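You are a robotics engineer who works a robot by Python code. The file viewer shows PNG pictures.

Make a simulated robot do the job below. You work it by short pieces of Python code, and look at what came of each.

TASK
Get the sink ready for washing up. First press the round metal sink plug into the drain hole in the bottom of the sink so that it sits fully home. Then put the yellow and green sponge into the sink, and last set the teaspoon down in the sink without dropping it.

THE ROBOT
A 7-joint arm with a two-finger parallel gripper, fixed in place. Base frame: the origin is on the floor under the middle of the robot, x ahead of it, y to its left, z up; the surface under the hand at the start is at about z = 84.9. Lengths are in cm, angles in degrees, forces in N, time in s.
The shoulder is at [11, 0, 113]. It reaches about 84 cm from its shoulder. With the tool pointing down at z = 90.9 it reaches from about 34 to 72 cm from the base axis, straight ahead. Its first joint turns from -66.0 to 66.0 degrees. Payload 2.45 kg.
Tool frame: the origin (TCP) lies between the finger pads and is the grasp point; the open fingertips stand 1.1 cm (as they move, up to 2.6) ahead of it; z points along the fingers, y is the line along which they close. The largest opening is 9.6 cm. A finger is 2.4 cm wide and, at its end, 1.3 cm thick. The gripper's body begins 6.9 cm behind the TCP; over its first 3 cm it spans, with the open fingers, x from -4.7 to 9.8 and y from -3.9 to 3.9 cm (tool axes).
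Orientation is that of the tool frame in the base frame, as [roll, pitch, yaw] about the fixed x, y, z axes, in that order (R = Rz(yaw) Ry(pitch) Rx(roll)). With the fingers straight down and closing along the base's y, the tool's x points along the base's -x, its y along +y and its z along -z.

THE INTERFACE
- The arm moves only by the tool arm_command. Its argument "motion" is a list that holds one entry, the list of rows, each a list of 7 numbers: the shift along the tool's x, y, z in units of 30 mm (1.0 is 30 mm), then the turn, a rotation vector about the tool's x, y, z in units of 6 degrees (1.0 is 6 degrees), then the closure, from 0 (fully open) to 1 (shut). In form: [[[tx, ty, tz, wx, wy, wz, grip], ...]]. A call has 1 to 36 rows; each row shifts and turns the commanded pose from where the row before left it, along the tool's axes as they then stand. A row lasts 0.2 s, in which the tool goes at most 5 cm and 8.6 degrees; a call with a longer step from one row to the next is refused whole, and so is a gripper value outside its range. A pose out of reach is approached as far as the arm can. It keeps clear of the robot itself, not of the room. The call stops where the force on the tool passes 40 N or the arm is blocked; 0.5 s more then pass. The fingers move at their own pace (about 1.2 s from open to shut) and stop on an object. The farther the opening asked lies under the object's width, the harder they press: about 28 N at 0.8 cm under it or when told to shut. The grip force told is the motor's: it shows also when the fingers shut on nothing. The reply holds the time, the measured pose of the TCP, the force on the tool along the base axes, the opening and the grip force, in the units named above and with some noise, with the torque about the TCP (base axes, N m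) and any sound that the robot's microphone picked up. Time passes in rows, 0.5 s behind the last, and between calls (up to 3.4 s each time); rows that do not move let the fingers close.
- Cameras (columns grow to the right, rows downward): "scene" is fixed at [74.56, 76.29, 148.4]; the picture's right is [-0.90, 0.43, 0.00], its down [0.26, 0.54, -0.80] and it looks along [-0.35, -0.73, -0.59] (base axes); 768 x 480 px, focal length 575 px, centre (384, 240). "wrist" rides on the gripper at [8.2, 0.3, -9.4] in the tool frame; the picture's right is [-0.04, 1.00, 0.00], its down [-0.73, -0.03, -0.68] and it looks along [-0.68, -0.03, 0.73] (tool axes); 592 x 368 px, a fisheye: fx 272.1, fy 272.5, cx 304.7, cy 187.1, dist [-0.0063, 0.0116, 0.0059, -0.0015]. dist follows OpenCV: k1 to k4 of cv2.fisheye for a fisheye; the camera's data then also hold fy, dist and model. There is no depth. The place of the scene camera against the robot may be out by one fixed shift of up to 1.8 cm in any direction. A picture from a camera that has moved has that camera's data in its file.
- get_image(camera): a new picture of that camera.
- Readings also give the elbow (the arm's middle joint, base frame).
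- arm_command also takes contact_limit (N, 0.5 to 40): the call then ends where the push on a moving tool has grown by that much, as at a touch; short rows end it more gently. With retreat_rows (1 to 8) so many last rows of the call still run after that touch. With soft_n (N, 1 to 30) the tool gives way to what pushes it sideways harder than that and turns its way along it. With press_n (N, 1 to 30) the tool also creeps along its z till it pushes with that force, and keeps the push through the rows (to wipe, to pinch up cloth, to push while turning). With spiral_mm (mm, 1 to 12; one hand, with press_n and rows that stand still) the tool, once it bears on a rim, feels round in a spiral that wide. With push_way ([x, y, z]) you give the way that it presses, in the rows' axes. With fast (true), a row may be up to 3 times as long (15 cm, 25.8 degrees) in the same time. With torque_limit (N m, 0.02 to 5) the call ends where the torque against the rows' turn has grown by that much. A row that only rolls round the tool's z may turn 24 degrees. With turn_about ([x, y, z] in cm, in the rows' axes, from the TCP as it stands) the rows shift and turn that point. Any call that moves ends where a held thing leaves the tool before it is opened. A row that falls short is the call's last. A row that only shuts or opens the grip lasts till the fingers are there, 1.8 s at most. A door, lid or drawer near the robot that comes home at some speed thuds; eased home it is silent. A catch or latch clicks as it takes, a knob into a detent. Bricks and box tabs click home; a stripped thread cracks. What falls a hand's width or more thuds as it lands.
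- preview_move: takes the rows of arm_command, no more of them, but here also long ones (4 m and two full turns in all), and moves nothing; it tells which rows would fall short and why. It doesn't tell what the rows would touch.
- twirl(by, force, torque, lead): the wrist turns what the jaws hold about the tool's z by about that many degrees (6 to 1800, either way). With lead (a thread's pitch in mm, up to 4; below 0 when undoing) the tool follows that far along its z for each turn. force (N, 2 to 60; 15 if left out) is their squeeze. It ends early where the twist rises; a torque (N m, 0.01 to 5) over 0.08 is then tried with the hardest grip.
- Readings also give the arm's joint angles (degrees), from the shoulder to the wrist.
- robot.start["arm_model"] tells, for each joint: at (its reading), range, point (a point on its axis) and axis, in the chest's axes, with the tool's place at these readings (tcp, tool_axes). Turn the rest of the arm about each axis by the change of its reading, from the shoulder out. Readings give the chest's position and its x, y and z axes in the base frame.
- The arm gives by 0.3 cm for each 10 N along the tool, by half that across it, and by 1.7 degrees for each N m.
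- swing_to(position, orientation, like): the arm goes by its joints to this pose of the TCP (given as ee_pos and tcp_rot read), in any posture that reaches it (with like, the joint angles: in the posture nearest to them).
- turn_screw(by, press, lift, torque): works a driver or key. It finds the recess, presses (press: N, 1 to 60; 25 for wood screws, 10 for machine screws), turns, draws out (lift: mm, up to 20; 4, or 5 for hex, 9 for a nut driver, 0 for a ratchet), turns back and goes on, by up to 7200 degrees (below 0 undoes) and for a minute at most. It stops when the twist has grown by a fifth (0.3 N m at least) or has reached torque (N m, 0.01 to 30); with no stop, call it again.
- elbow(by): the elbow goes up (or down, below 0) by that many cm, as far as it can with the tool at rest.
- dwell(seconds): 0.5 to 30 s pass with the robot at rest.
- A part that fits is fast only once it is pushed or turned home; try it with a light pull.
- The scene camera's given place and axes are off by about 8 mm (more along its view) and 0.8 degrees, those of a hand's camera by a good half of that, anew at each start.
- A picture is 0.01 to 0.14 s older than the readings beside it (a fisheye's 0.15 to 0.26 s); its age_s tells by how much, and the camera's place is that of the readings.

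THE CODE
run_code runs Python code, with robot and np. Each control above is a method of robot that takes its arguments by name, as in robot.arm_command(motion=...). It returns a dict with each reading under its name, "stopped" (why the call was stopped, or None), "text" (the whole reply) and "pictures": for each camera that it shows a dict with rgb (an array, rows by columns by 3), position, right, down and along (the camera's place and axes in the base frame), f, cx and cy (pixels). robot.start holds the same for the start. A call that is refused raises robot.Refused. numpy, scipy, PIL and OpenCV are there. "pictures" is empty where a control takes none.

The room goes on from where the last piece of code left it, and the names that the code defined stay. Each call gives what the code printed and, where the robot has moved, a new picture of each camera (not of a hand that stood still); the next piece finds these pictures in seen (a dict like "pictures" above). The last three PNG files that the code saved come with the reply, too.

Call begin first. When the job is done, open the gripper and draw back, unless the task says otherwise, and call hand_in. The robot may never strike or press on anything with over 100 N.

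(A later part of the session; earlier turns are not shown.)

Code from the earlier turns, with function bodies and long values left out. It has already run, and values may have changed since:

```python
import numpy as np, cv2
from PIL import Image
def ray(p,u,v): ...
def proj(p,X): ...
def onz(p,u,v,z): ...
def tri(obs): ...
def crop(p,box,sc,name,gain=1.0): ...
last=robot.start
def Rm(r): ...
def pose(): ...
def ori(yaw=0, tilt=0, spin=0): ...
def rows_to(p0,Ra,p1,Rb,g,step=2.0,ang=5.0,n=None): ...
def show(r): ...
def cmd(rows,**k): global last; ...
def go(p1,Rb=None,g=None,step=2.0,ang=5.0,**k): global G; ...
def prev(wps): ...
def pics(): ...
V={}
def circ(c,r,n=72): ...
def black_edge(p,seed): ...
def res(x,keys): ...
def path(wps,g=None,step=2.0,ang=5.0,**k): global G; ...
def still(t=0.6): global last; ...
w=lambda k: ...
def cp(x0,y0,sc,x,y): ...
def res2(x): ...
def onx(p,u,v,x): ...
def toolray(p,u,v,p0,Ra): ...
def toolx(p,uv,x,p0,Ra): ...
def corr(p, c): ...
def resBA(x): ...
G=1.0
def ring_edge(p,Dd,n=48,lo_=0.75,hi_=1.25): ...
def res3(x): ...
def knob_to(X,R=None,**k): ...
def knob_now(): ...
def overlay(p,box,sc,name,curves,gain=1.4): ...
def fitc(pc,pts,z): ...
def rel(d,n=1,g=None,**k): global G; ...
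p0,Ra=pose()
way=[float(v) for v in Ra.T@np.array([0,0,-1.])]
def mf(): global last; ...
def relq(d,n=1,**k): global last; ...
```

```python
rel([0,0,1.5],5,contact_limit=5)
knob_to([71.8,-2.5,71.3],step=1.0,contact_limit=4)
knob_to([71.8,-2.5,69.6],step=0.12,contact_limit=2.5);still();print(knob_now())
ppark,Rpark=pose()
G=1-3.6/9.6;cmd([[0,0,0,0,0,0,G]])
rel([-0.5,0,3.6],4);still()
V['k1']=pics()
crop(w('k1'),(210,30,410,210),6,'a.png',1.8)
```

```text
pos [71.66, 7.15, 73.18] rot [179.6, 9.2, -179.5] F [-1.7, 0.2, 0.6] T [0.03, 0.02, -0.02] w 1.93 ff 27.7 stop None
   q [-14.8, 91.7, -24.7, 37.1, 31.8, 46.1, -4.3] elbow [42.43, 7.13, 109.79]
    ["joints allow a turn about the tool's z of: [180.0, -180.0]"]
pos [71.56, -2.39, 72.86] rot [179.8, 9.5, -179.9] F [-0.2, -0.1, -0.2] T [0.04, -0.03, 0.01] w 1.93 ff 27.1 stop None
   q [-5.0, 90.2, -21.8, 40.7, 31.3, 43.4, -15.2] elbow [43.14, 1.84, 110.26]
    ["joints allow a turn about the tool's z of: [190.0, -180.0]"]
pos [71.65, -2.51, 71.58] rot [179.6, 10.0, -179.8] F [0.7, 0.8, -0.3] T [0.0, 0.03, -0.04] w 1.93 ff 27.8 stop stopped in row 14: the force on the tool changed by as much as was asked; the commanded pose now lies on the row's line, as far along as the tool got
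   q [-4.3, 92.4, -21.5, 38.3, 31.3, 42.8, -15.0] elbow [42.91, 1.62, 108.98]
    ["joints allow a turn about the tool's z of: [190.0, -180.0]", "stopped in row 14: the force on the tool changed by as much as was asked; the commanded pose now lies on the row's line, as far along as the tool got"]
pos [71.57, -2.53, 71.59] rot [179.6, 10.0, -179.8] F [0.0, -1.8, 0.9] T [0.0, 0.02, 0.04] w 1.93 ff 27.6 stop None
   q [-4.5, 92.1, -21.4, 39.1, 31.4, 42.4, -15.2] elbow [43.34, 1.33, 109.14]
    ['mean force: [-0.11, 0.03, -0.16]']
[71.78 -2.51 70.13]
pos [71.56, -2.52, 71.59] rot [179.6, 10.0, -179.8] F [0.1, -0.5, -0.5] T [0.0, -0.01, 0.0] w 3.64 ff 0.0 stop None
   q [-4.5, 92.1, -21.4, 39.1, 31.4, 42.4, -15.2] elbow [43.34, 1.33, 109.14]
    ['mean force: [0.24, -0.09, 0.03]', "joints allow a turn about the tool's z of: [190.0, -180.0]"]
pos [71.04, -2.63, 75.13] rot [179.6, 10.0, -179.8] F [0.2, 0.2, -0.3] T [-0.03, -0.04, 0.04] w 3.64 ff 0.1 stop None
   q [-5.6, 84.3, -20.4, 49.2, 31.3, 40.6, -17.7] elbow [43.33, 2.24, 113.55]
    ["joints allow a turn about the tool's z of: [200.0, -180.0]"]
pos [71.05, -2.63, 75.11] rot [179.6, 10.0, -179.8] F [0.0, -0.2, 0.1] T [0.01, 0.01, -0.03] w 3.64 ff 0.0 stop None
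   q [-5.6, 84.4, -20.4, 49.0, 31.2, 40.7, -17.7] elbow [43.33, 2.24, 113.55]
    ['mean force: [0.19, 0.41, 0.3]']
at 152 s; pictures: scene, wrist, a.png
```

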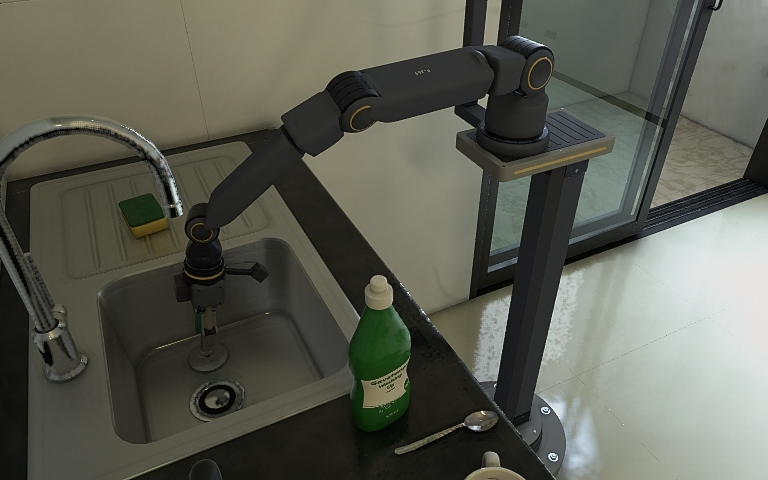

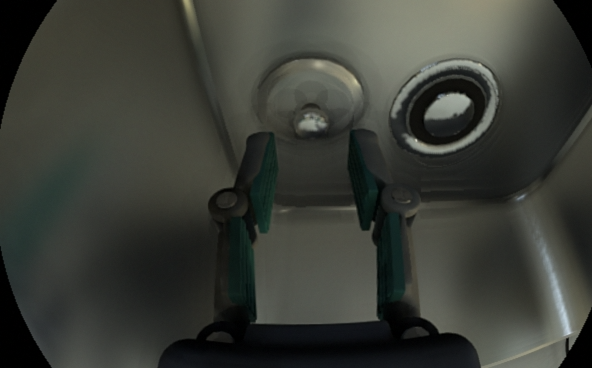

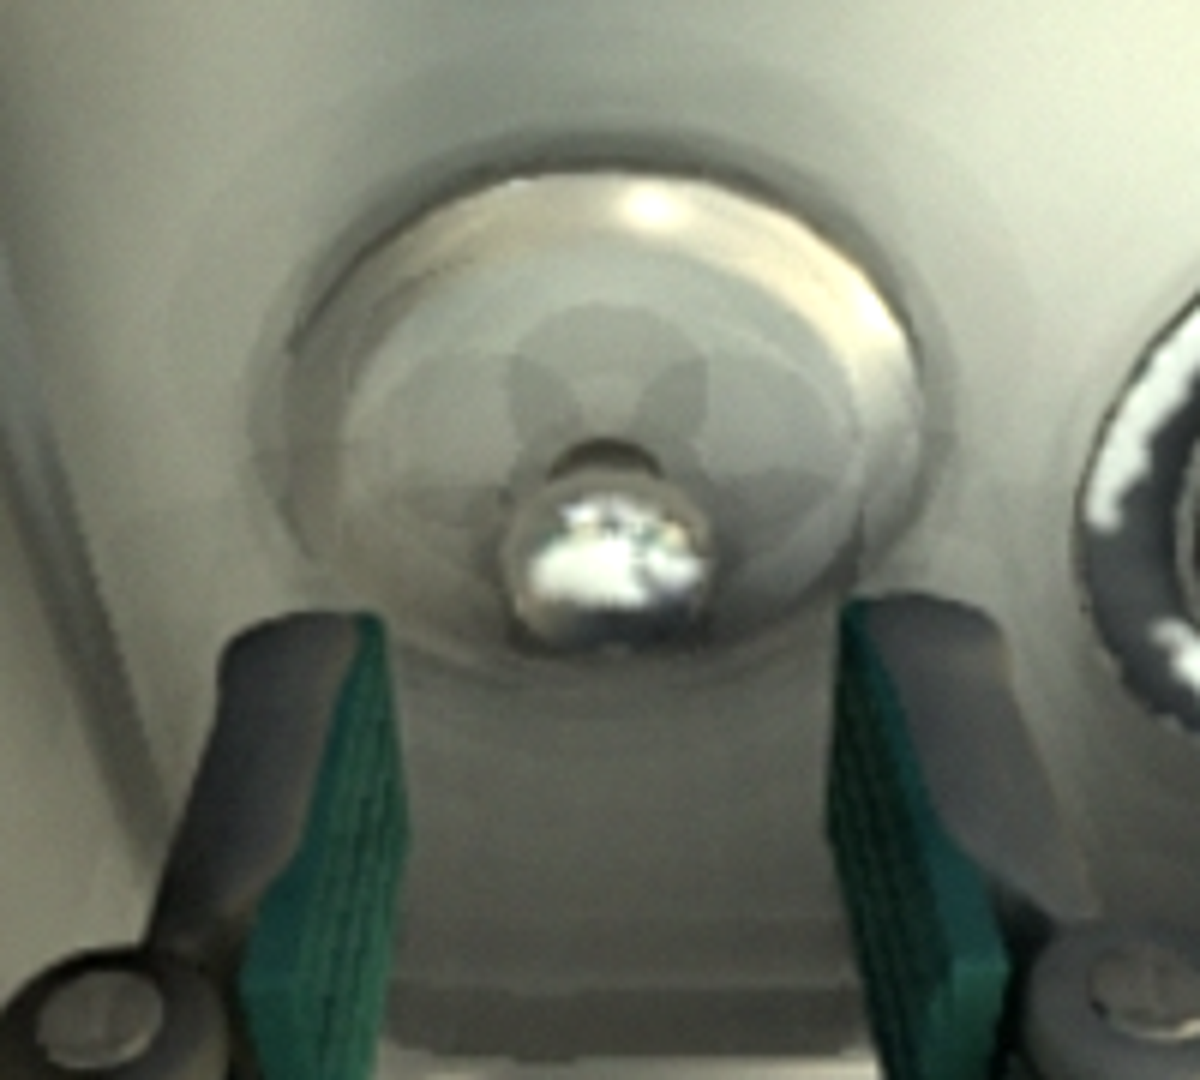

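```python
G=1.0;cmd([[0,0,0,0,0,0,G]])
Rp=ori(0,10)
def goq(p1,Rb,step=2.0,ang=5.0,**k):
    global last
    p0,Ra=pose();rows=rows_to(p0,Ra,p1,Rb,G,step,ang)
    while rows:
        last=robot.arm_command(motion=[rows[:36]],**k);rows=rows[36:]
        if last['stopped']:break
    return last
goq([71.5,5,75],Rp)
for name,(x,y) in dict(mid=(72.2,7.4),ring=(70.7,7.4),floor=(70.7,14.5)).items():
    goq([x,y,73.0],Rp,step=1.0,contact_limit=3);goq([x,y,71.8],Rp,step=0.4,contact_limit=2.5)
    r=goq([x,y,69.6],Rp,step=0.1,contact_limit=2.5);st=r['stopped'];F=mf()
    print(name,last['ee_pos'],last['tcp_rot'],F,st and st[:30])
    relq([0,0,1.8],4)
still()
```

```text
pos [71.05, -2.63, 75.11] rot [179.6, 10.0, -179.8] F [-0.6, -0.1, -1.4] T [-0.01, 0.0, 0.02] w 0.0 ff 13.0 stop None
   q [-5.6, 84.4, -20.4, 49.0, 31.2, 40.7, -17.7] elbow [43.33, 2.24, 113.55]
    ['mean force: [0.09, -0.07, -0.12]', "joints allow a turn about the tool's z of: [200.0, -180.0]"]
mid [72.12, 7.42, 70.62] [-180.0, 9.9, -179.7] [-0.57 -0.05 -0.15] stopped in row 14: the force o
ring [70.42, 7.46, 70.64] [179.9, 10.2, 179.7] [ 0.08 -0.13  0.06] stopped in row 16: the force o
floor [70.7, 14.43, 70.67] [179.8, 10.0, -180.0] [-0.05  0.37  0.33] stopped in row 13: the force o
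pos [70.75, 14.33, 72.37] rot [179.8, 10.0, -180.0] F [1.0, -0.7, 0.1] T [0.03, -0.03, 0.0] w 0.0 ff 20.2 stop None
   q [-21.0, 93.4, -23.1, 34.3, 27.4, 45.4, 6.1] elbow [41.35, 10.49, 108.43]
    ['mean force: [-0.42, -0.06, -0.21]']
at 180 s; pictures: scene, wrist
```

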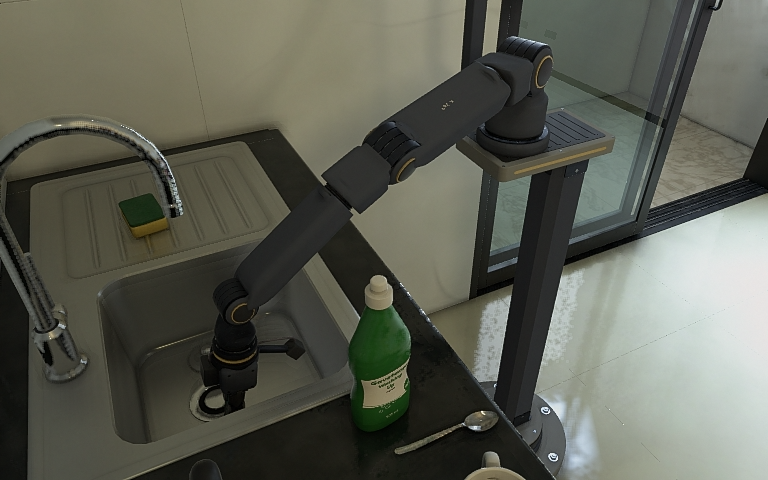

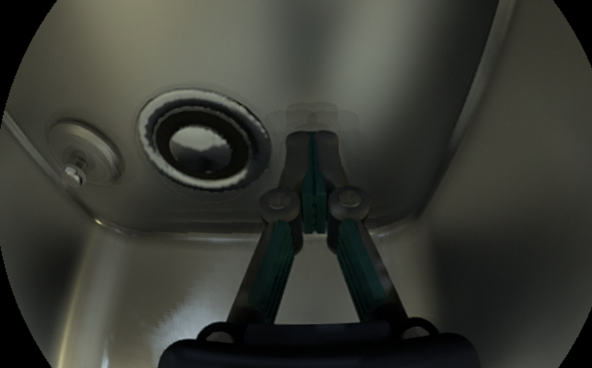

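```python
V['k2']=pics()
def cropn(p,box,sc,name,rot=0):
    x0,y0,x1,y1=box;im=p['rgb'][y0:y1,x0:x1].astype(float)
    lo,hi=np.percentile(im,0.5),np.percentile(im,99.5);im=np.clip((im-lo)/(hi-lo),0,1)**0.8*255
    Image.fromarray(im.astype(np.uint8)).resize(((x1-x0)*sc,(y1-y0)*sc),Image.BICUBIC).rotate(rot).save(name)
cropn(w('p3'),(245,85,375,175),10,'a.png',180)
cropn(w('k2'),(30,75,280,205),6,'b.png',180)
cropn(V['u']['scene'],(310,150,365,190),22,'c.png')
```

```text
at 180 s; pictures: a.png, b.png, c.png
```

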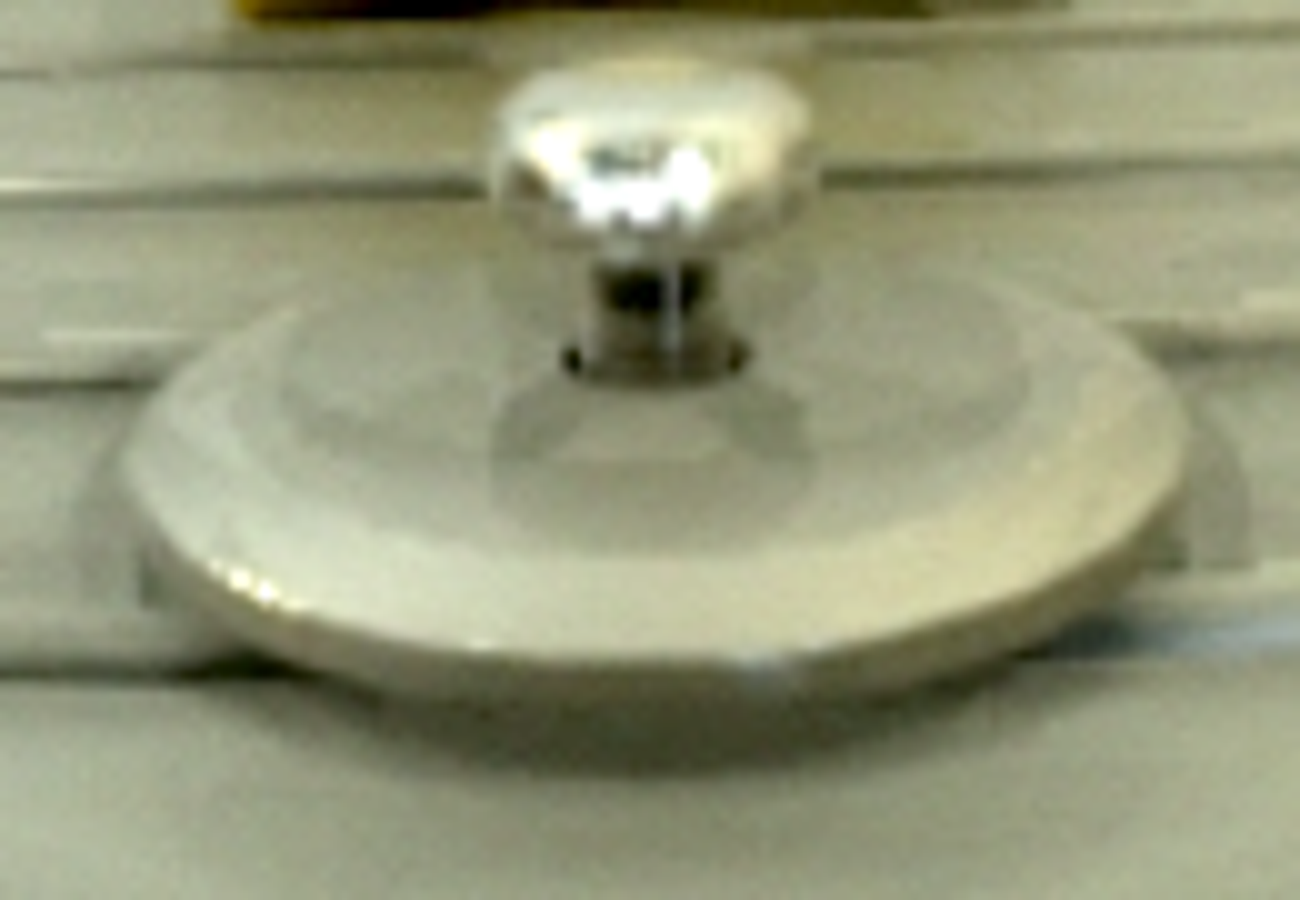

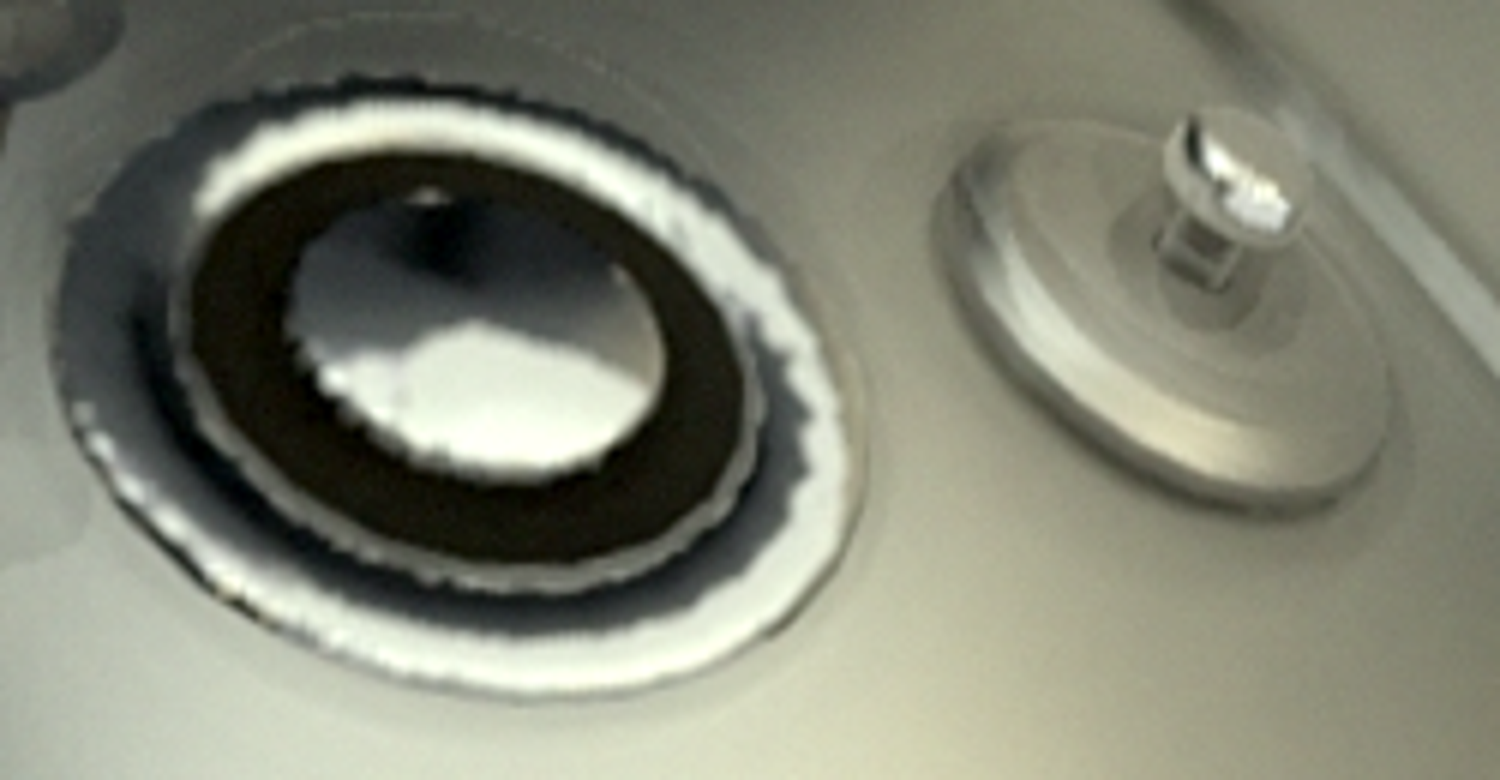

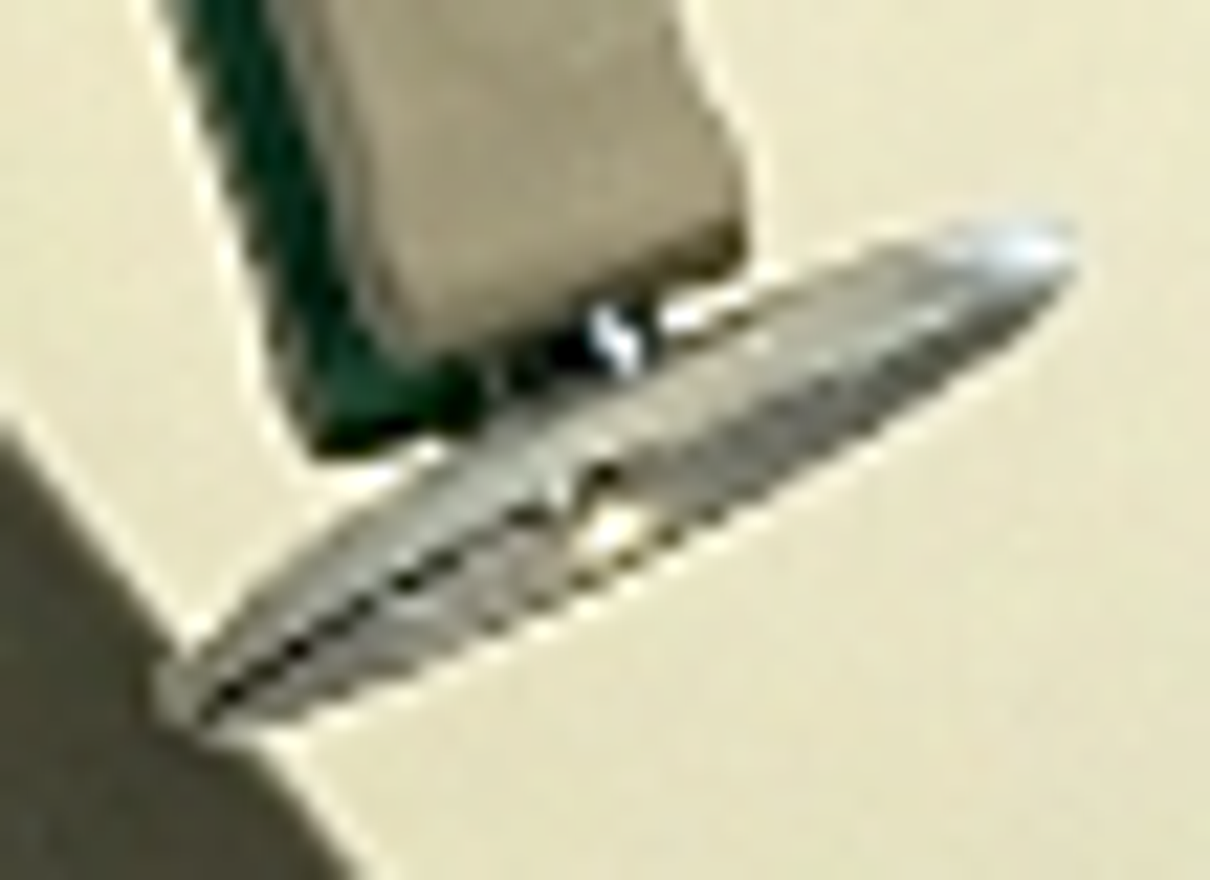

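```python
goq([70.8,12,75.5],Rp)
G=1-3.8/9.6
goq(ppark+[-0.5,0,3.6],Rpark,step=2)
goq(ppark+[-0.15,0,1.0],Rpark,step=0.6,contact_limit=3)
goq(ppark,Rpark,step=0.25,contact_limit=3)
still();print(ppark)
V['k3']=pics()
crop(w('k3'),(210,30,410,210),6,'a.png',1.8)
```

```text
pos [71.74, -2.65, 71.8] rot [179.7, 10.1, -179.5] F [0.4, 0.1, 0.6] T [0.03, -0.04, 0.02] w 3.79 ff 0.1 stop None
   q [-3.0, 91.8, -17.4, 38.6, 25.7, 41.9, -13.5] elbow [42.91, 0.85, 109.37]
    ['mean force: [-0.11, -0.05, 0.08]']
[71.57 -2.53 71.59]
at 186 s; pictures: scene, wrist, a.png
```

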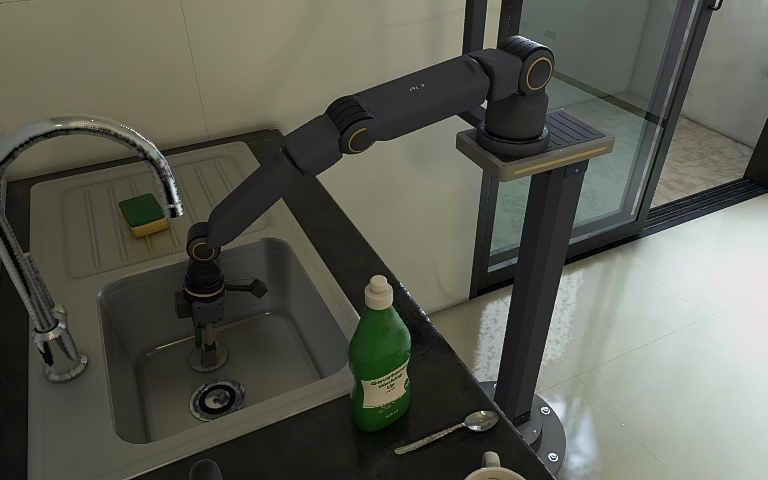

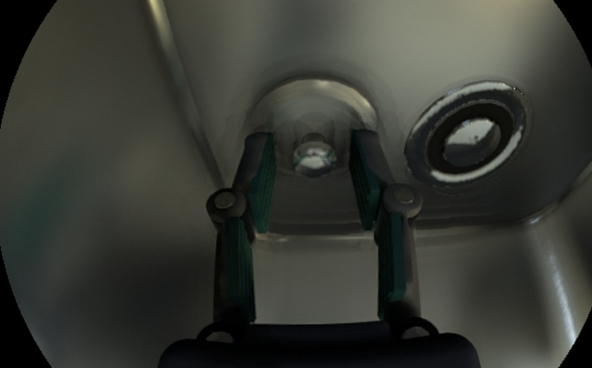

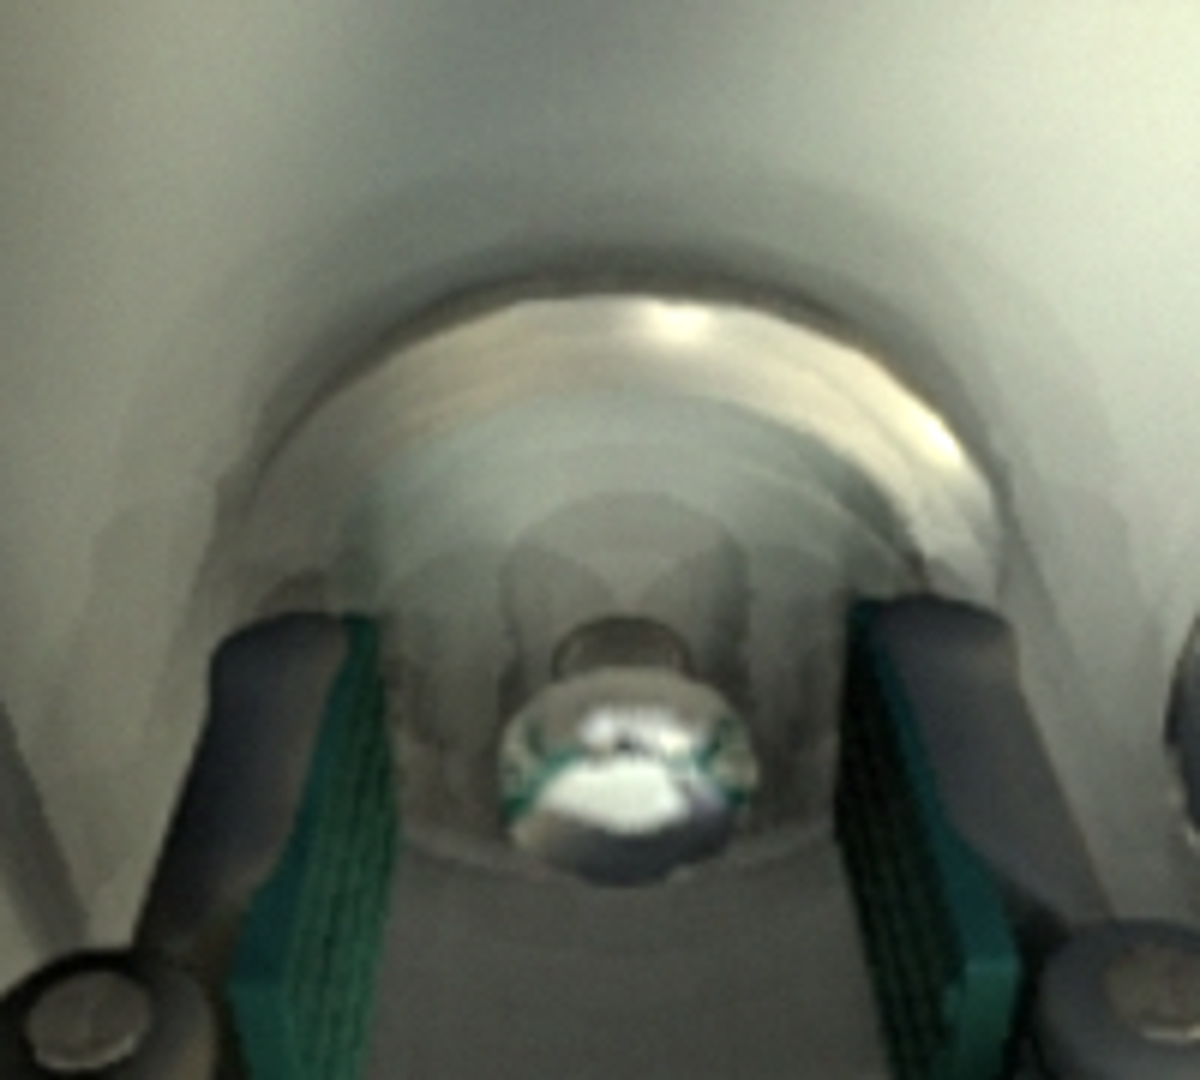

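```python
rel([-0.12,0.09,-0.15],2)
cmd([[0,0,0,0,0,0,1-2.5/9.6]]);cmd([[0,0,0,0,0,0,1-1.7/9.6]])
G=1.0;cmd([[0,0,0,0,0,0,G]]);still()
pg2,Rg2=pose();V['k4']=pics()
relq([0,0,1.4],5)
goq([72.1,7.4,73.0],Rg2,step=1.0,contact_limit=4)
def settle(T,R=None,tol=0.07,n=4):
    for i in range(n):
        mf();e=np.array(T)-np.array(last['ee_pos'])
        if np.abs(e).max()<tol:break
        relq(e*(1 if i==0 else 0.7),max(2,int(np.linalg.norm(e)/0.3)+1))
    mf();print('at',last['ee_pos'],last['tcp_rot'])
settle([72.13,7.40,71.85])
V['j1']=pics()
crop(w('j1'),(210,30,410,210),6,'a.png',1.8)
crop(V['j1']['scene'],(170,350,270,440),10,'b.png',1.7)
```

```text
pos [71.5, -2.51, 71.46] rot [179.7, 10.2, -179.5] F [0.2, 0.4, -0.2] T [0.0, 0.03, -0.01] w 3.79 ff 0.1 stop None
   q [-3.3, 91.5, -17.3, 39.6, 25.8, 41.2, -13.7] elbow [43.23, 1.27, 109.67]
    ["joints allow a turn about the tool's z of: [190.0, -180.0]"]
pos [71.5, -2.5, 71.47] rot [179.5, 9.7, -179.5] F [0.4, 1.0, -0.6] T [0.04, 0.02, -0.04] w 2.47 ff 0.1 stop None
   q [-3.0, 92.0, -17.3, 38.4, 25.7, 42.4, -13.4] elbow [43.19, 0.95, 109.37]
    ['mean force: [0.05, -0.25, 0.38]', "joints allow a turn about the tool's z of: [190.0, -180.0]"]
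pos [71.5, -2.52, 71.48] rot [179.5, 9.7, -179.4] F [1.0, -0.9, -0.2] T [0.01, 0.02, -0.01] w 1.97 ff 6.2 stop None
   q [-3.1, 91.9, -17.3, 38.4, 25.7, 42.3, -13.4] elbow [43.32, 0.82, 109.26]
    ['mean force: [0.18, 0.13, 0.23]', "joints allow a turn about the tool's z of: [190.0, -180.0]"]
pos [71.51, -2.52, 71.47] rot [179.4, 10.0, -179.6] F [0.0, -0.6, 3.0] T [-0.13, 0.04, -0.02] w 1.97 ff 27.6 stop None
   q [-2.9, 91.8, -17.1, 38.6, 25.8, 42.1, -13.7] elbow [42.91, 0.91, 109.29]
    ['mean force: [-0.59, -0.44, 2.14]', "joints allow a turn about the tool's z of: [190.0, -180.0]"]
pos [71.51, -2.52, 71.47] rot [179.4, 10.0, -179.6] F [0.0, -0.1, 2.7] T [-0.11, 0.01, 0.0] w 1.97 ff 27.6 stop None
   q [-2.9, 91.8, -17.1, 38.6, 25.8, 42.1, -13.7] elbow [42.91, 0.91, 109.29]
    ['mean force: [-0.27, 0.11, 2.59]']
at [72.17, 7.35, 71.93] [179.5, 10.3, -179.5]
at 203 s; pictures: scene, wrist, a.png, b.png
```

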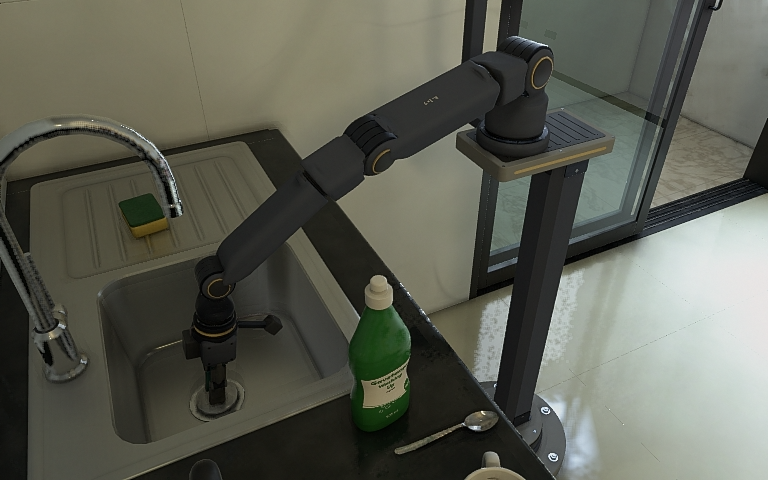

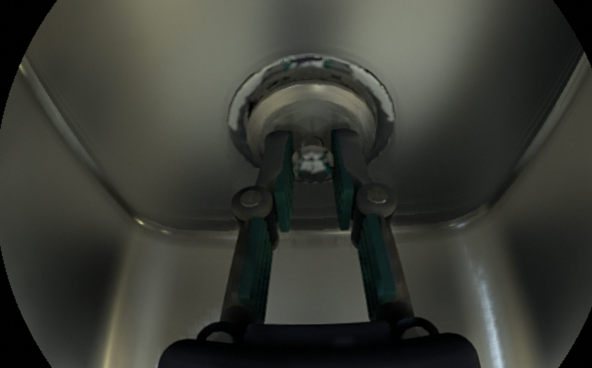

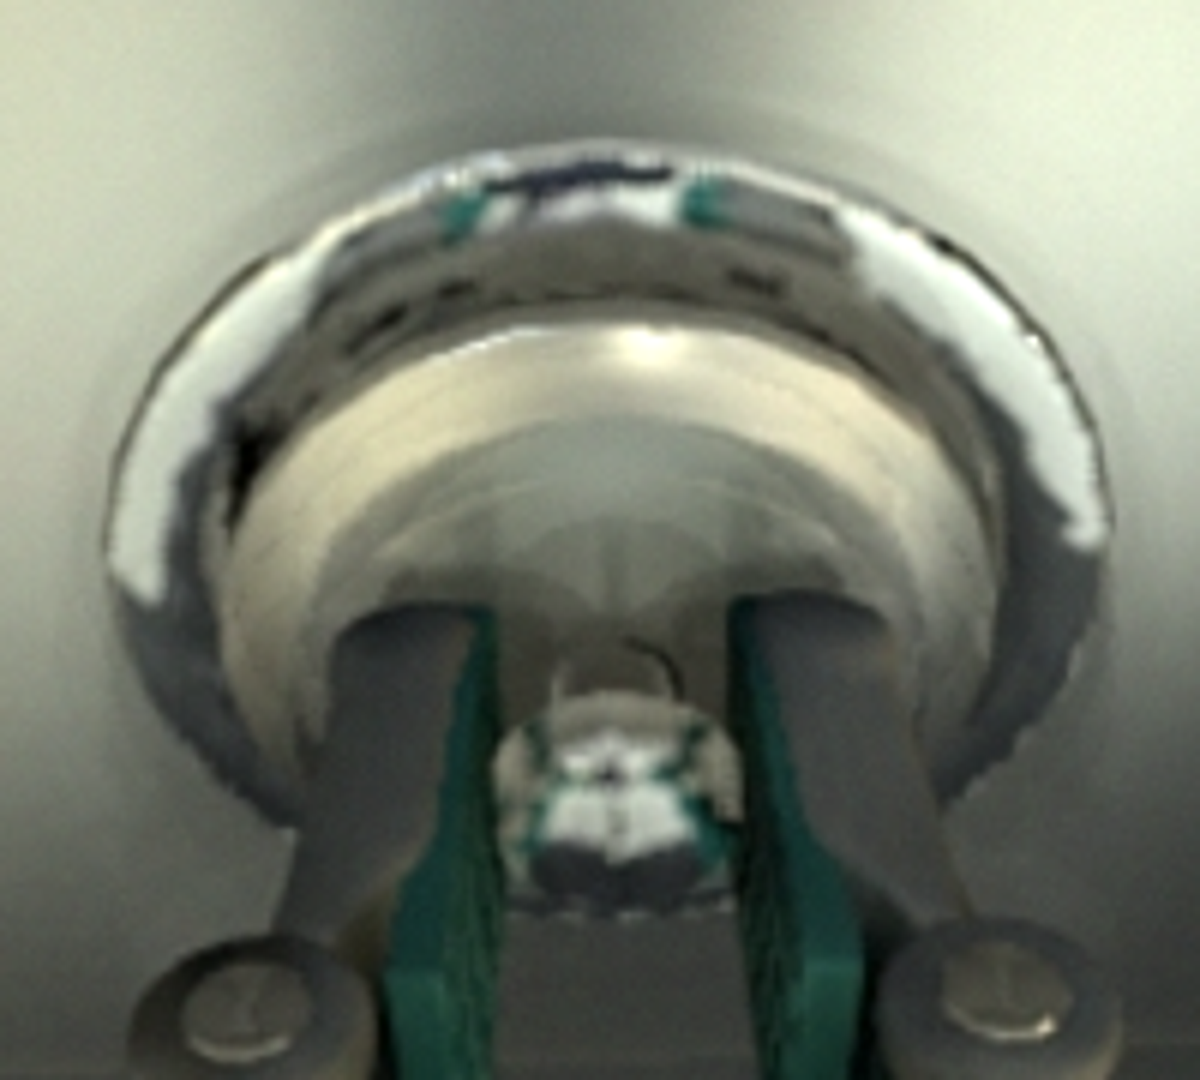

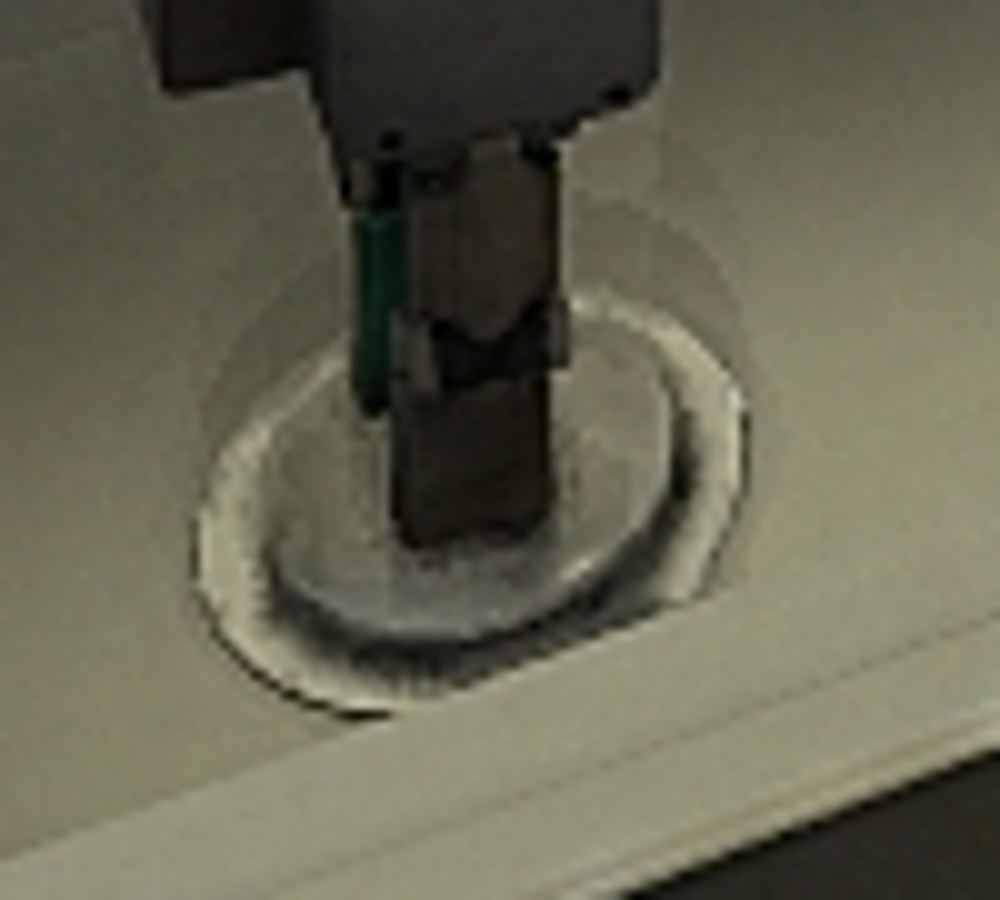

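```python
def extras(): return [l for l in last['text'].split('\n') if l.split(':')[0] not in('t','ee_pos','tcp_rot','contact_force','wrist_torque','grip_width','finger_force','joint angles','elbow','chest position','chest axes','mean force',"joints allow a turn about the tool's z of")]
relq([0,0.03,-0.8],10,contact_limit=2.5);print(extras());print(mf(),last['ee_pos'])
nst=0
for i in range(16):
    relq([0,0,-0.15],2);ex=extras();F=mf();nst+=1;print(i,F,last['ee_pos'],last['wrist_torque'],ex,extras())
    if F[2]>32:break
V['j2']=pics()
crop(w('j2'),(210,30,410,210),6,'a.png',1.8)
crop(V['j2']['scene'],(170,350,270,440),10,'b.png',1.7)
```

```text
["stopped in row 7: the force on the tool changed by as much as was asked; the commanded pose now lies on the row's line, as far along as the tool got"]
[-0.14 -0.01 -0.34] [72.17, 7.38, 71.46]
0 [ 0.18 -0.15  2.4 ] [72.18, 7.37, 71.45] [0.04, 0.08, 0.0] [] []
1 [0.46 0.03 2.67] [72.18, 7.37, 71.45] [0.02, 0.08, -0.01] [] []
2 [-2.78 -0.34  7.9 ] [72.18, 7.38, 71.45] [0.06, 0.08, 0.01] [] []
3 [-6.29 -0.78 12.85] [72.18, 7.38, 71.45] [-0.02, 0.07, 0.0] [] []
4 [-10.26  -0.48  15.49] [72.15, 7.37, 71.47] [-0.04, 0.12, -0.06] [] []
5 [-11.15  -3.26  19.7 ] [72.16, 7.38, 71.46] [-0.14, 0.21, -0.07] [] []
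6 [-11.02  -1.53  21.16] [72.16, 7.38, 71.46] [-0.1, 0.22, -0.08] [] []
7 [-12.08  -1.37  23.77] [72.16, 7.38, 71.45] [-0.13, 0.26, -0.11] [] []
8 [-14.49  -2.56  28.38] [72.17, 7.38, 71.45] [-0.15, 0.37, -0.09] [] []
9 [-16.73  -2.83  31.13] [72.17, 7.38, 71.45] [-0.11, 0.37, -0.12] [] []
10 [-2.14  0.91  4.35] [72.32, 7.42, 71.43] [-0.05, 0.03, -0.01] ['stops so far: 1, the hardest at 42 N', 'stopped in row 2: the force on the tool passed its limit at 42 N (the readings are from after the stop); the commanded pose is now the measured one'] ['stops so far: 1, the hardest at 42 N']
11 [-2.75 -0.75  7.47] [72.32, 7.42, 71.43] [0.0, 0.09, 0.0] ['stops so far: 1, the hardest at 42 N'] ['stops so far: 1, the hardest at 42 N']
12 [-1.8  -0.7   9.15] [72.32, 7.42, 71.43] [0.02, 0.15, -0.04] ['stops so far: 1, the hardest at 42 N'] ['stops so far: 1, the hardest at 42 N']
13 [-6.61 -1.64 14.35] [72.32, 7.42, 71.43] [-0.02, 0.13, -0.03] ['stops so far: 1, the hardest at 42 N'] ['stops so far: 1, the hardest at 42 N']
14 [-10.68  -2.49  19.44] [72.32, 7.42, 71.43] [-0.03, 0.2, 0.05] ['stops so far: 1, the hardest at 42 N'] ['stops so far: 1, the hardest at 42 N']
15 [-10.34  -2.33  19.02] [72.32, 7.42, 71.43] [-0.04, 0.17, -0.01] ['stops so far: 1, the hardest at 42 N'] ['stops so far: 1, the hardest at 42 N']
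at 228 s; hardest force stop 42 N; pictures: scene, wrist, a.png, b.png
```

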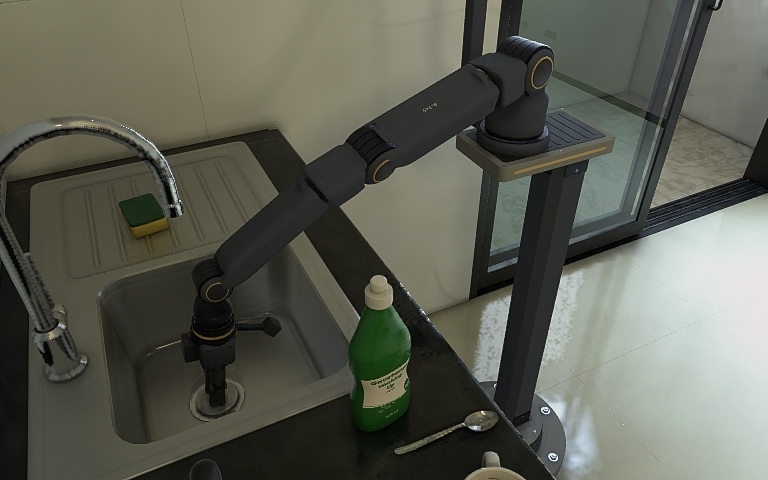

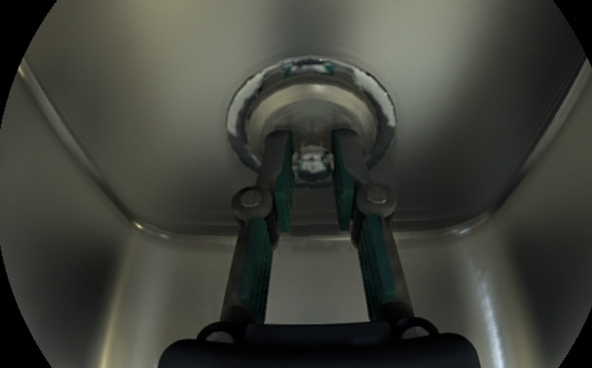

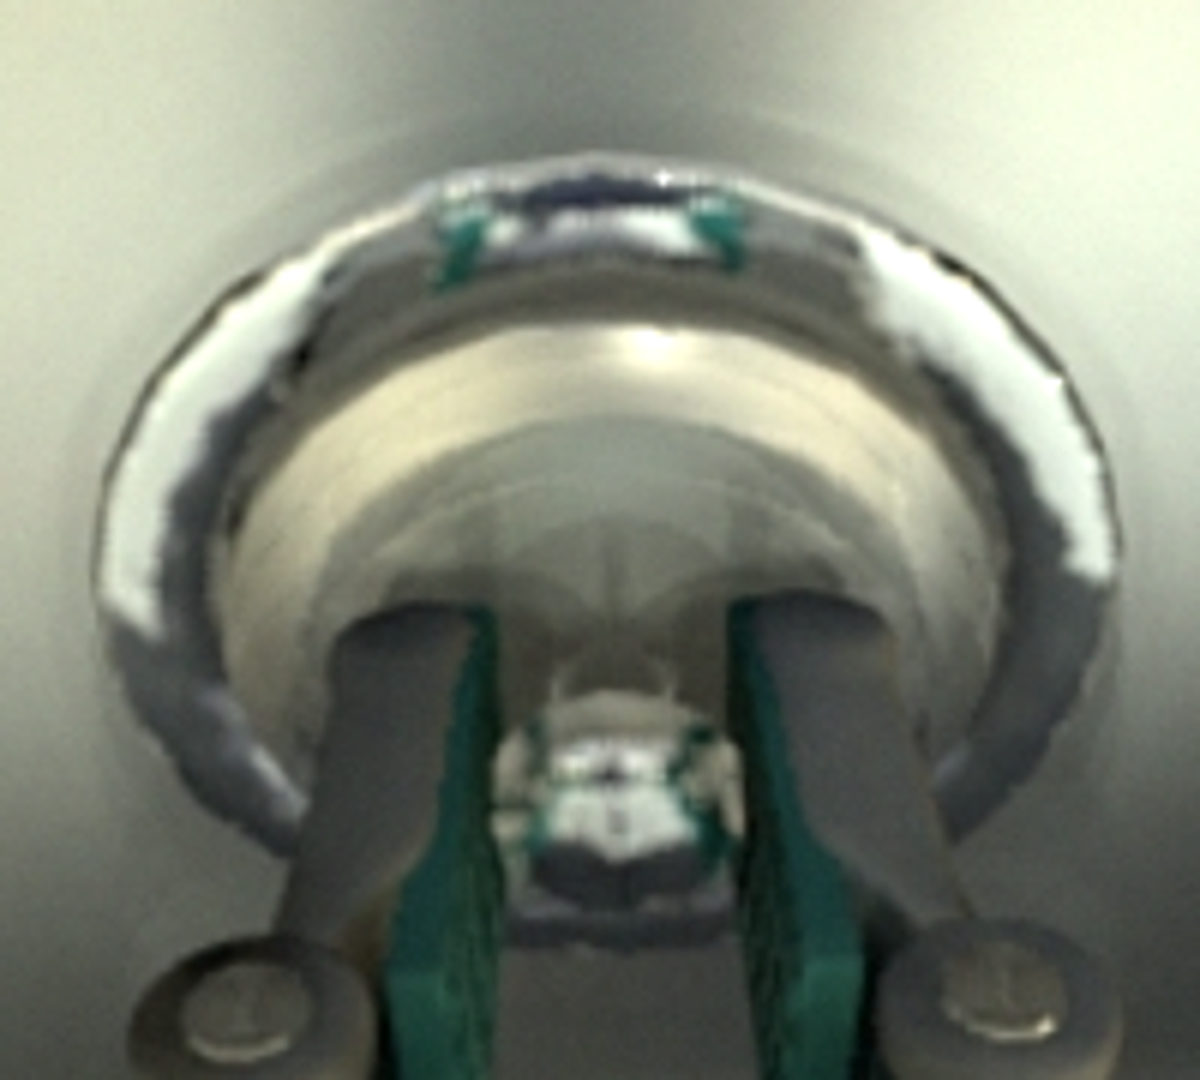

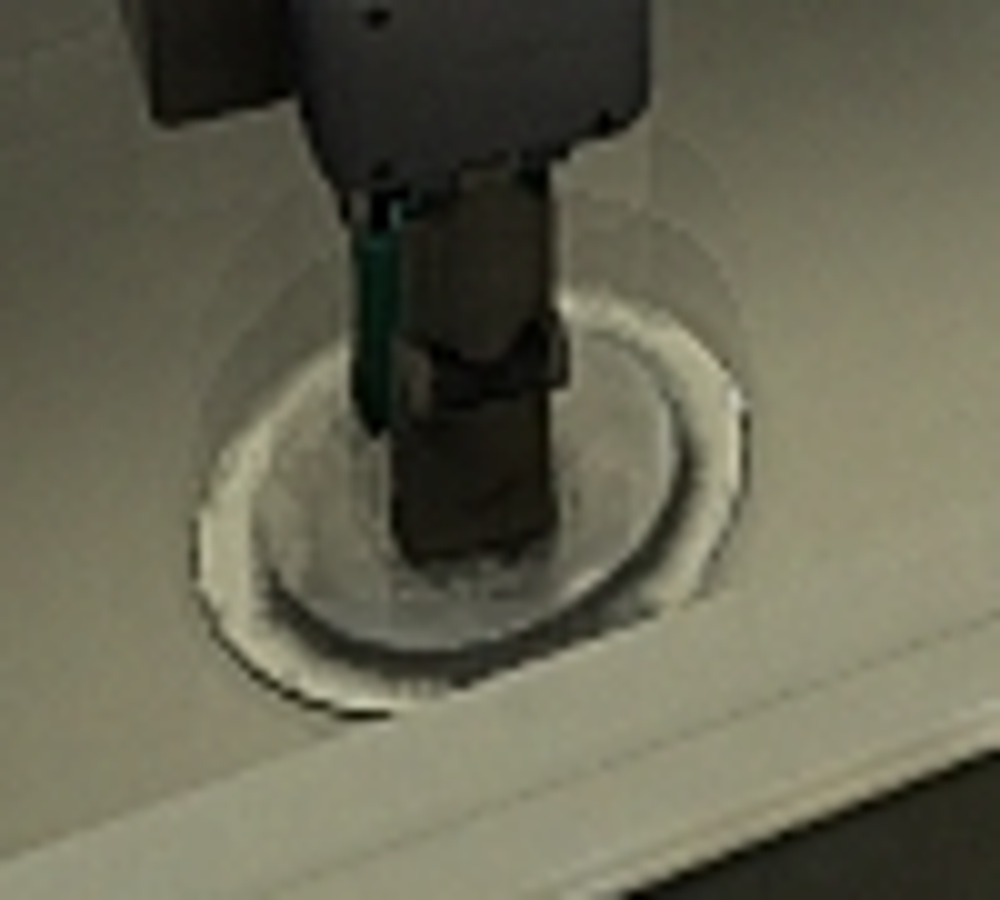

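```python
for i in range(10):
    relq([0,0,0.13],2);ex=extras();F=mf();print(i,F,last['ee_pos'],last['wrist_torque'],ex[1:])
    if F[2]<-2.0 or last['ee_pos'][2]>71.68:break
V['j3']=pics()
crop(w('j3'),(210,30,410,210),6,'a.png',1.8)
crop(V['j3']['scene'],(170,350,270,440),10,'b.png',1.7)
```

```text
0 [-10.17  -2.36  19.03] [72.33, 7.42, 71.43] [-0.05, 0.2, -0.03] []
1 [-11.89  -1.41  17.77] [72.33, 7.42, 71.43] [-0.03, 0.2, -0.02] []
2 [-7.32 -0.78 12.28] [72.33, 7.42, 71.42] [-0.08, 0.19, 0.0] []
3 [-2.94  1.49  8.4 ] [72.33, 7.42, 71.42] [-0.06, 0.27, -0.04] []
4 [-1.98  0.14  4.96] [72.33, 7.42, 71.43] [-0.05, 0.22, -0.01] []
5 [-1.28  0.41  3.53] [72.33, 7.41, 71.43] [-0.01, 0.1, -0.01] []
6 [-1.13  0.49  3.05] [72.33, 7.41, 71.43] [-0.05, 0.12, 0.0] []
7 [-0.11 -0.05 -0.25] [72.37, 7.38, 71.68] [0.01, 0.01, 0.0] []
8 [ 0.01 -0.16 -0.36] [72.38, 7.36, 71.72] [0.01, -0.02, 0.0] []
at 240 s; pictures: scene, wrist, a.png, b.png
```

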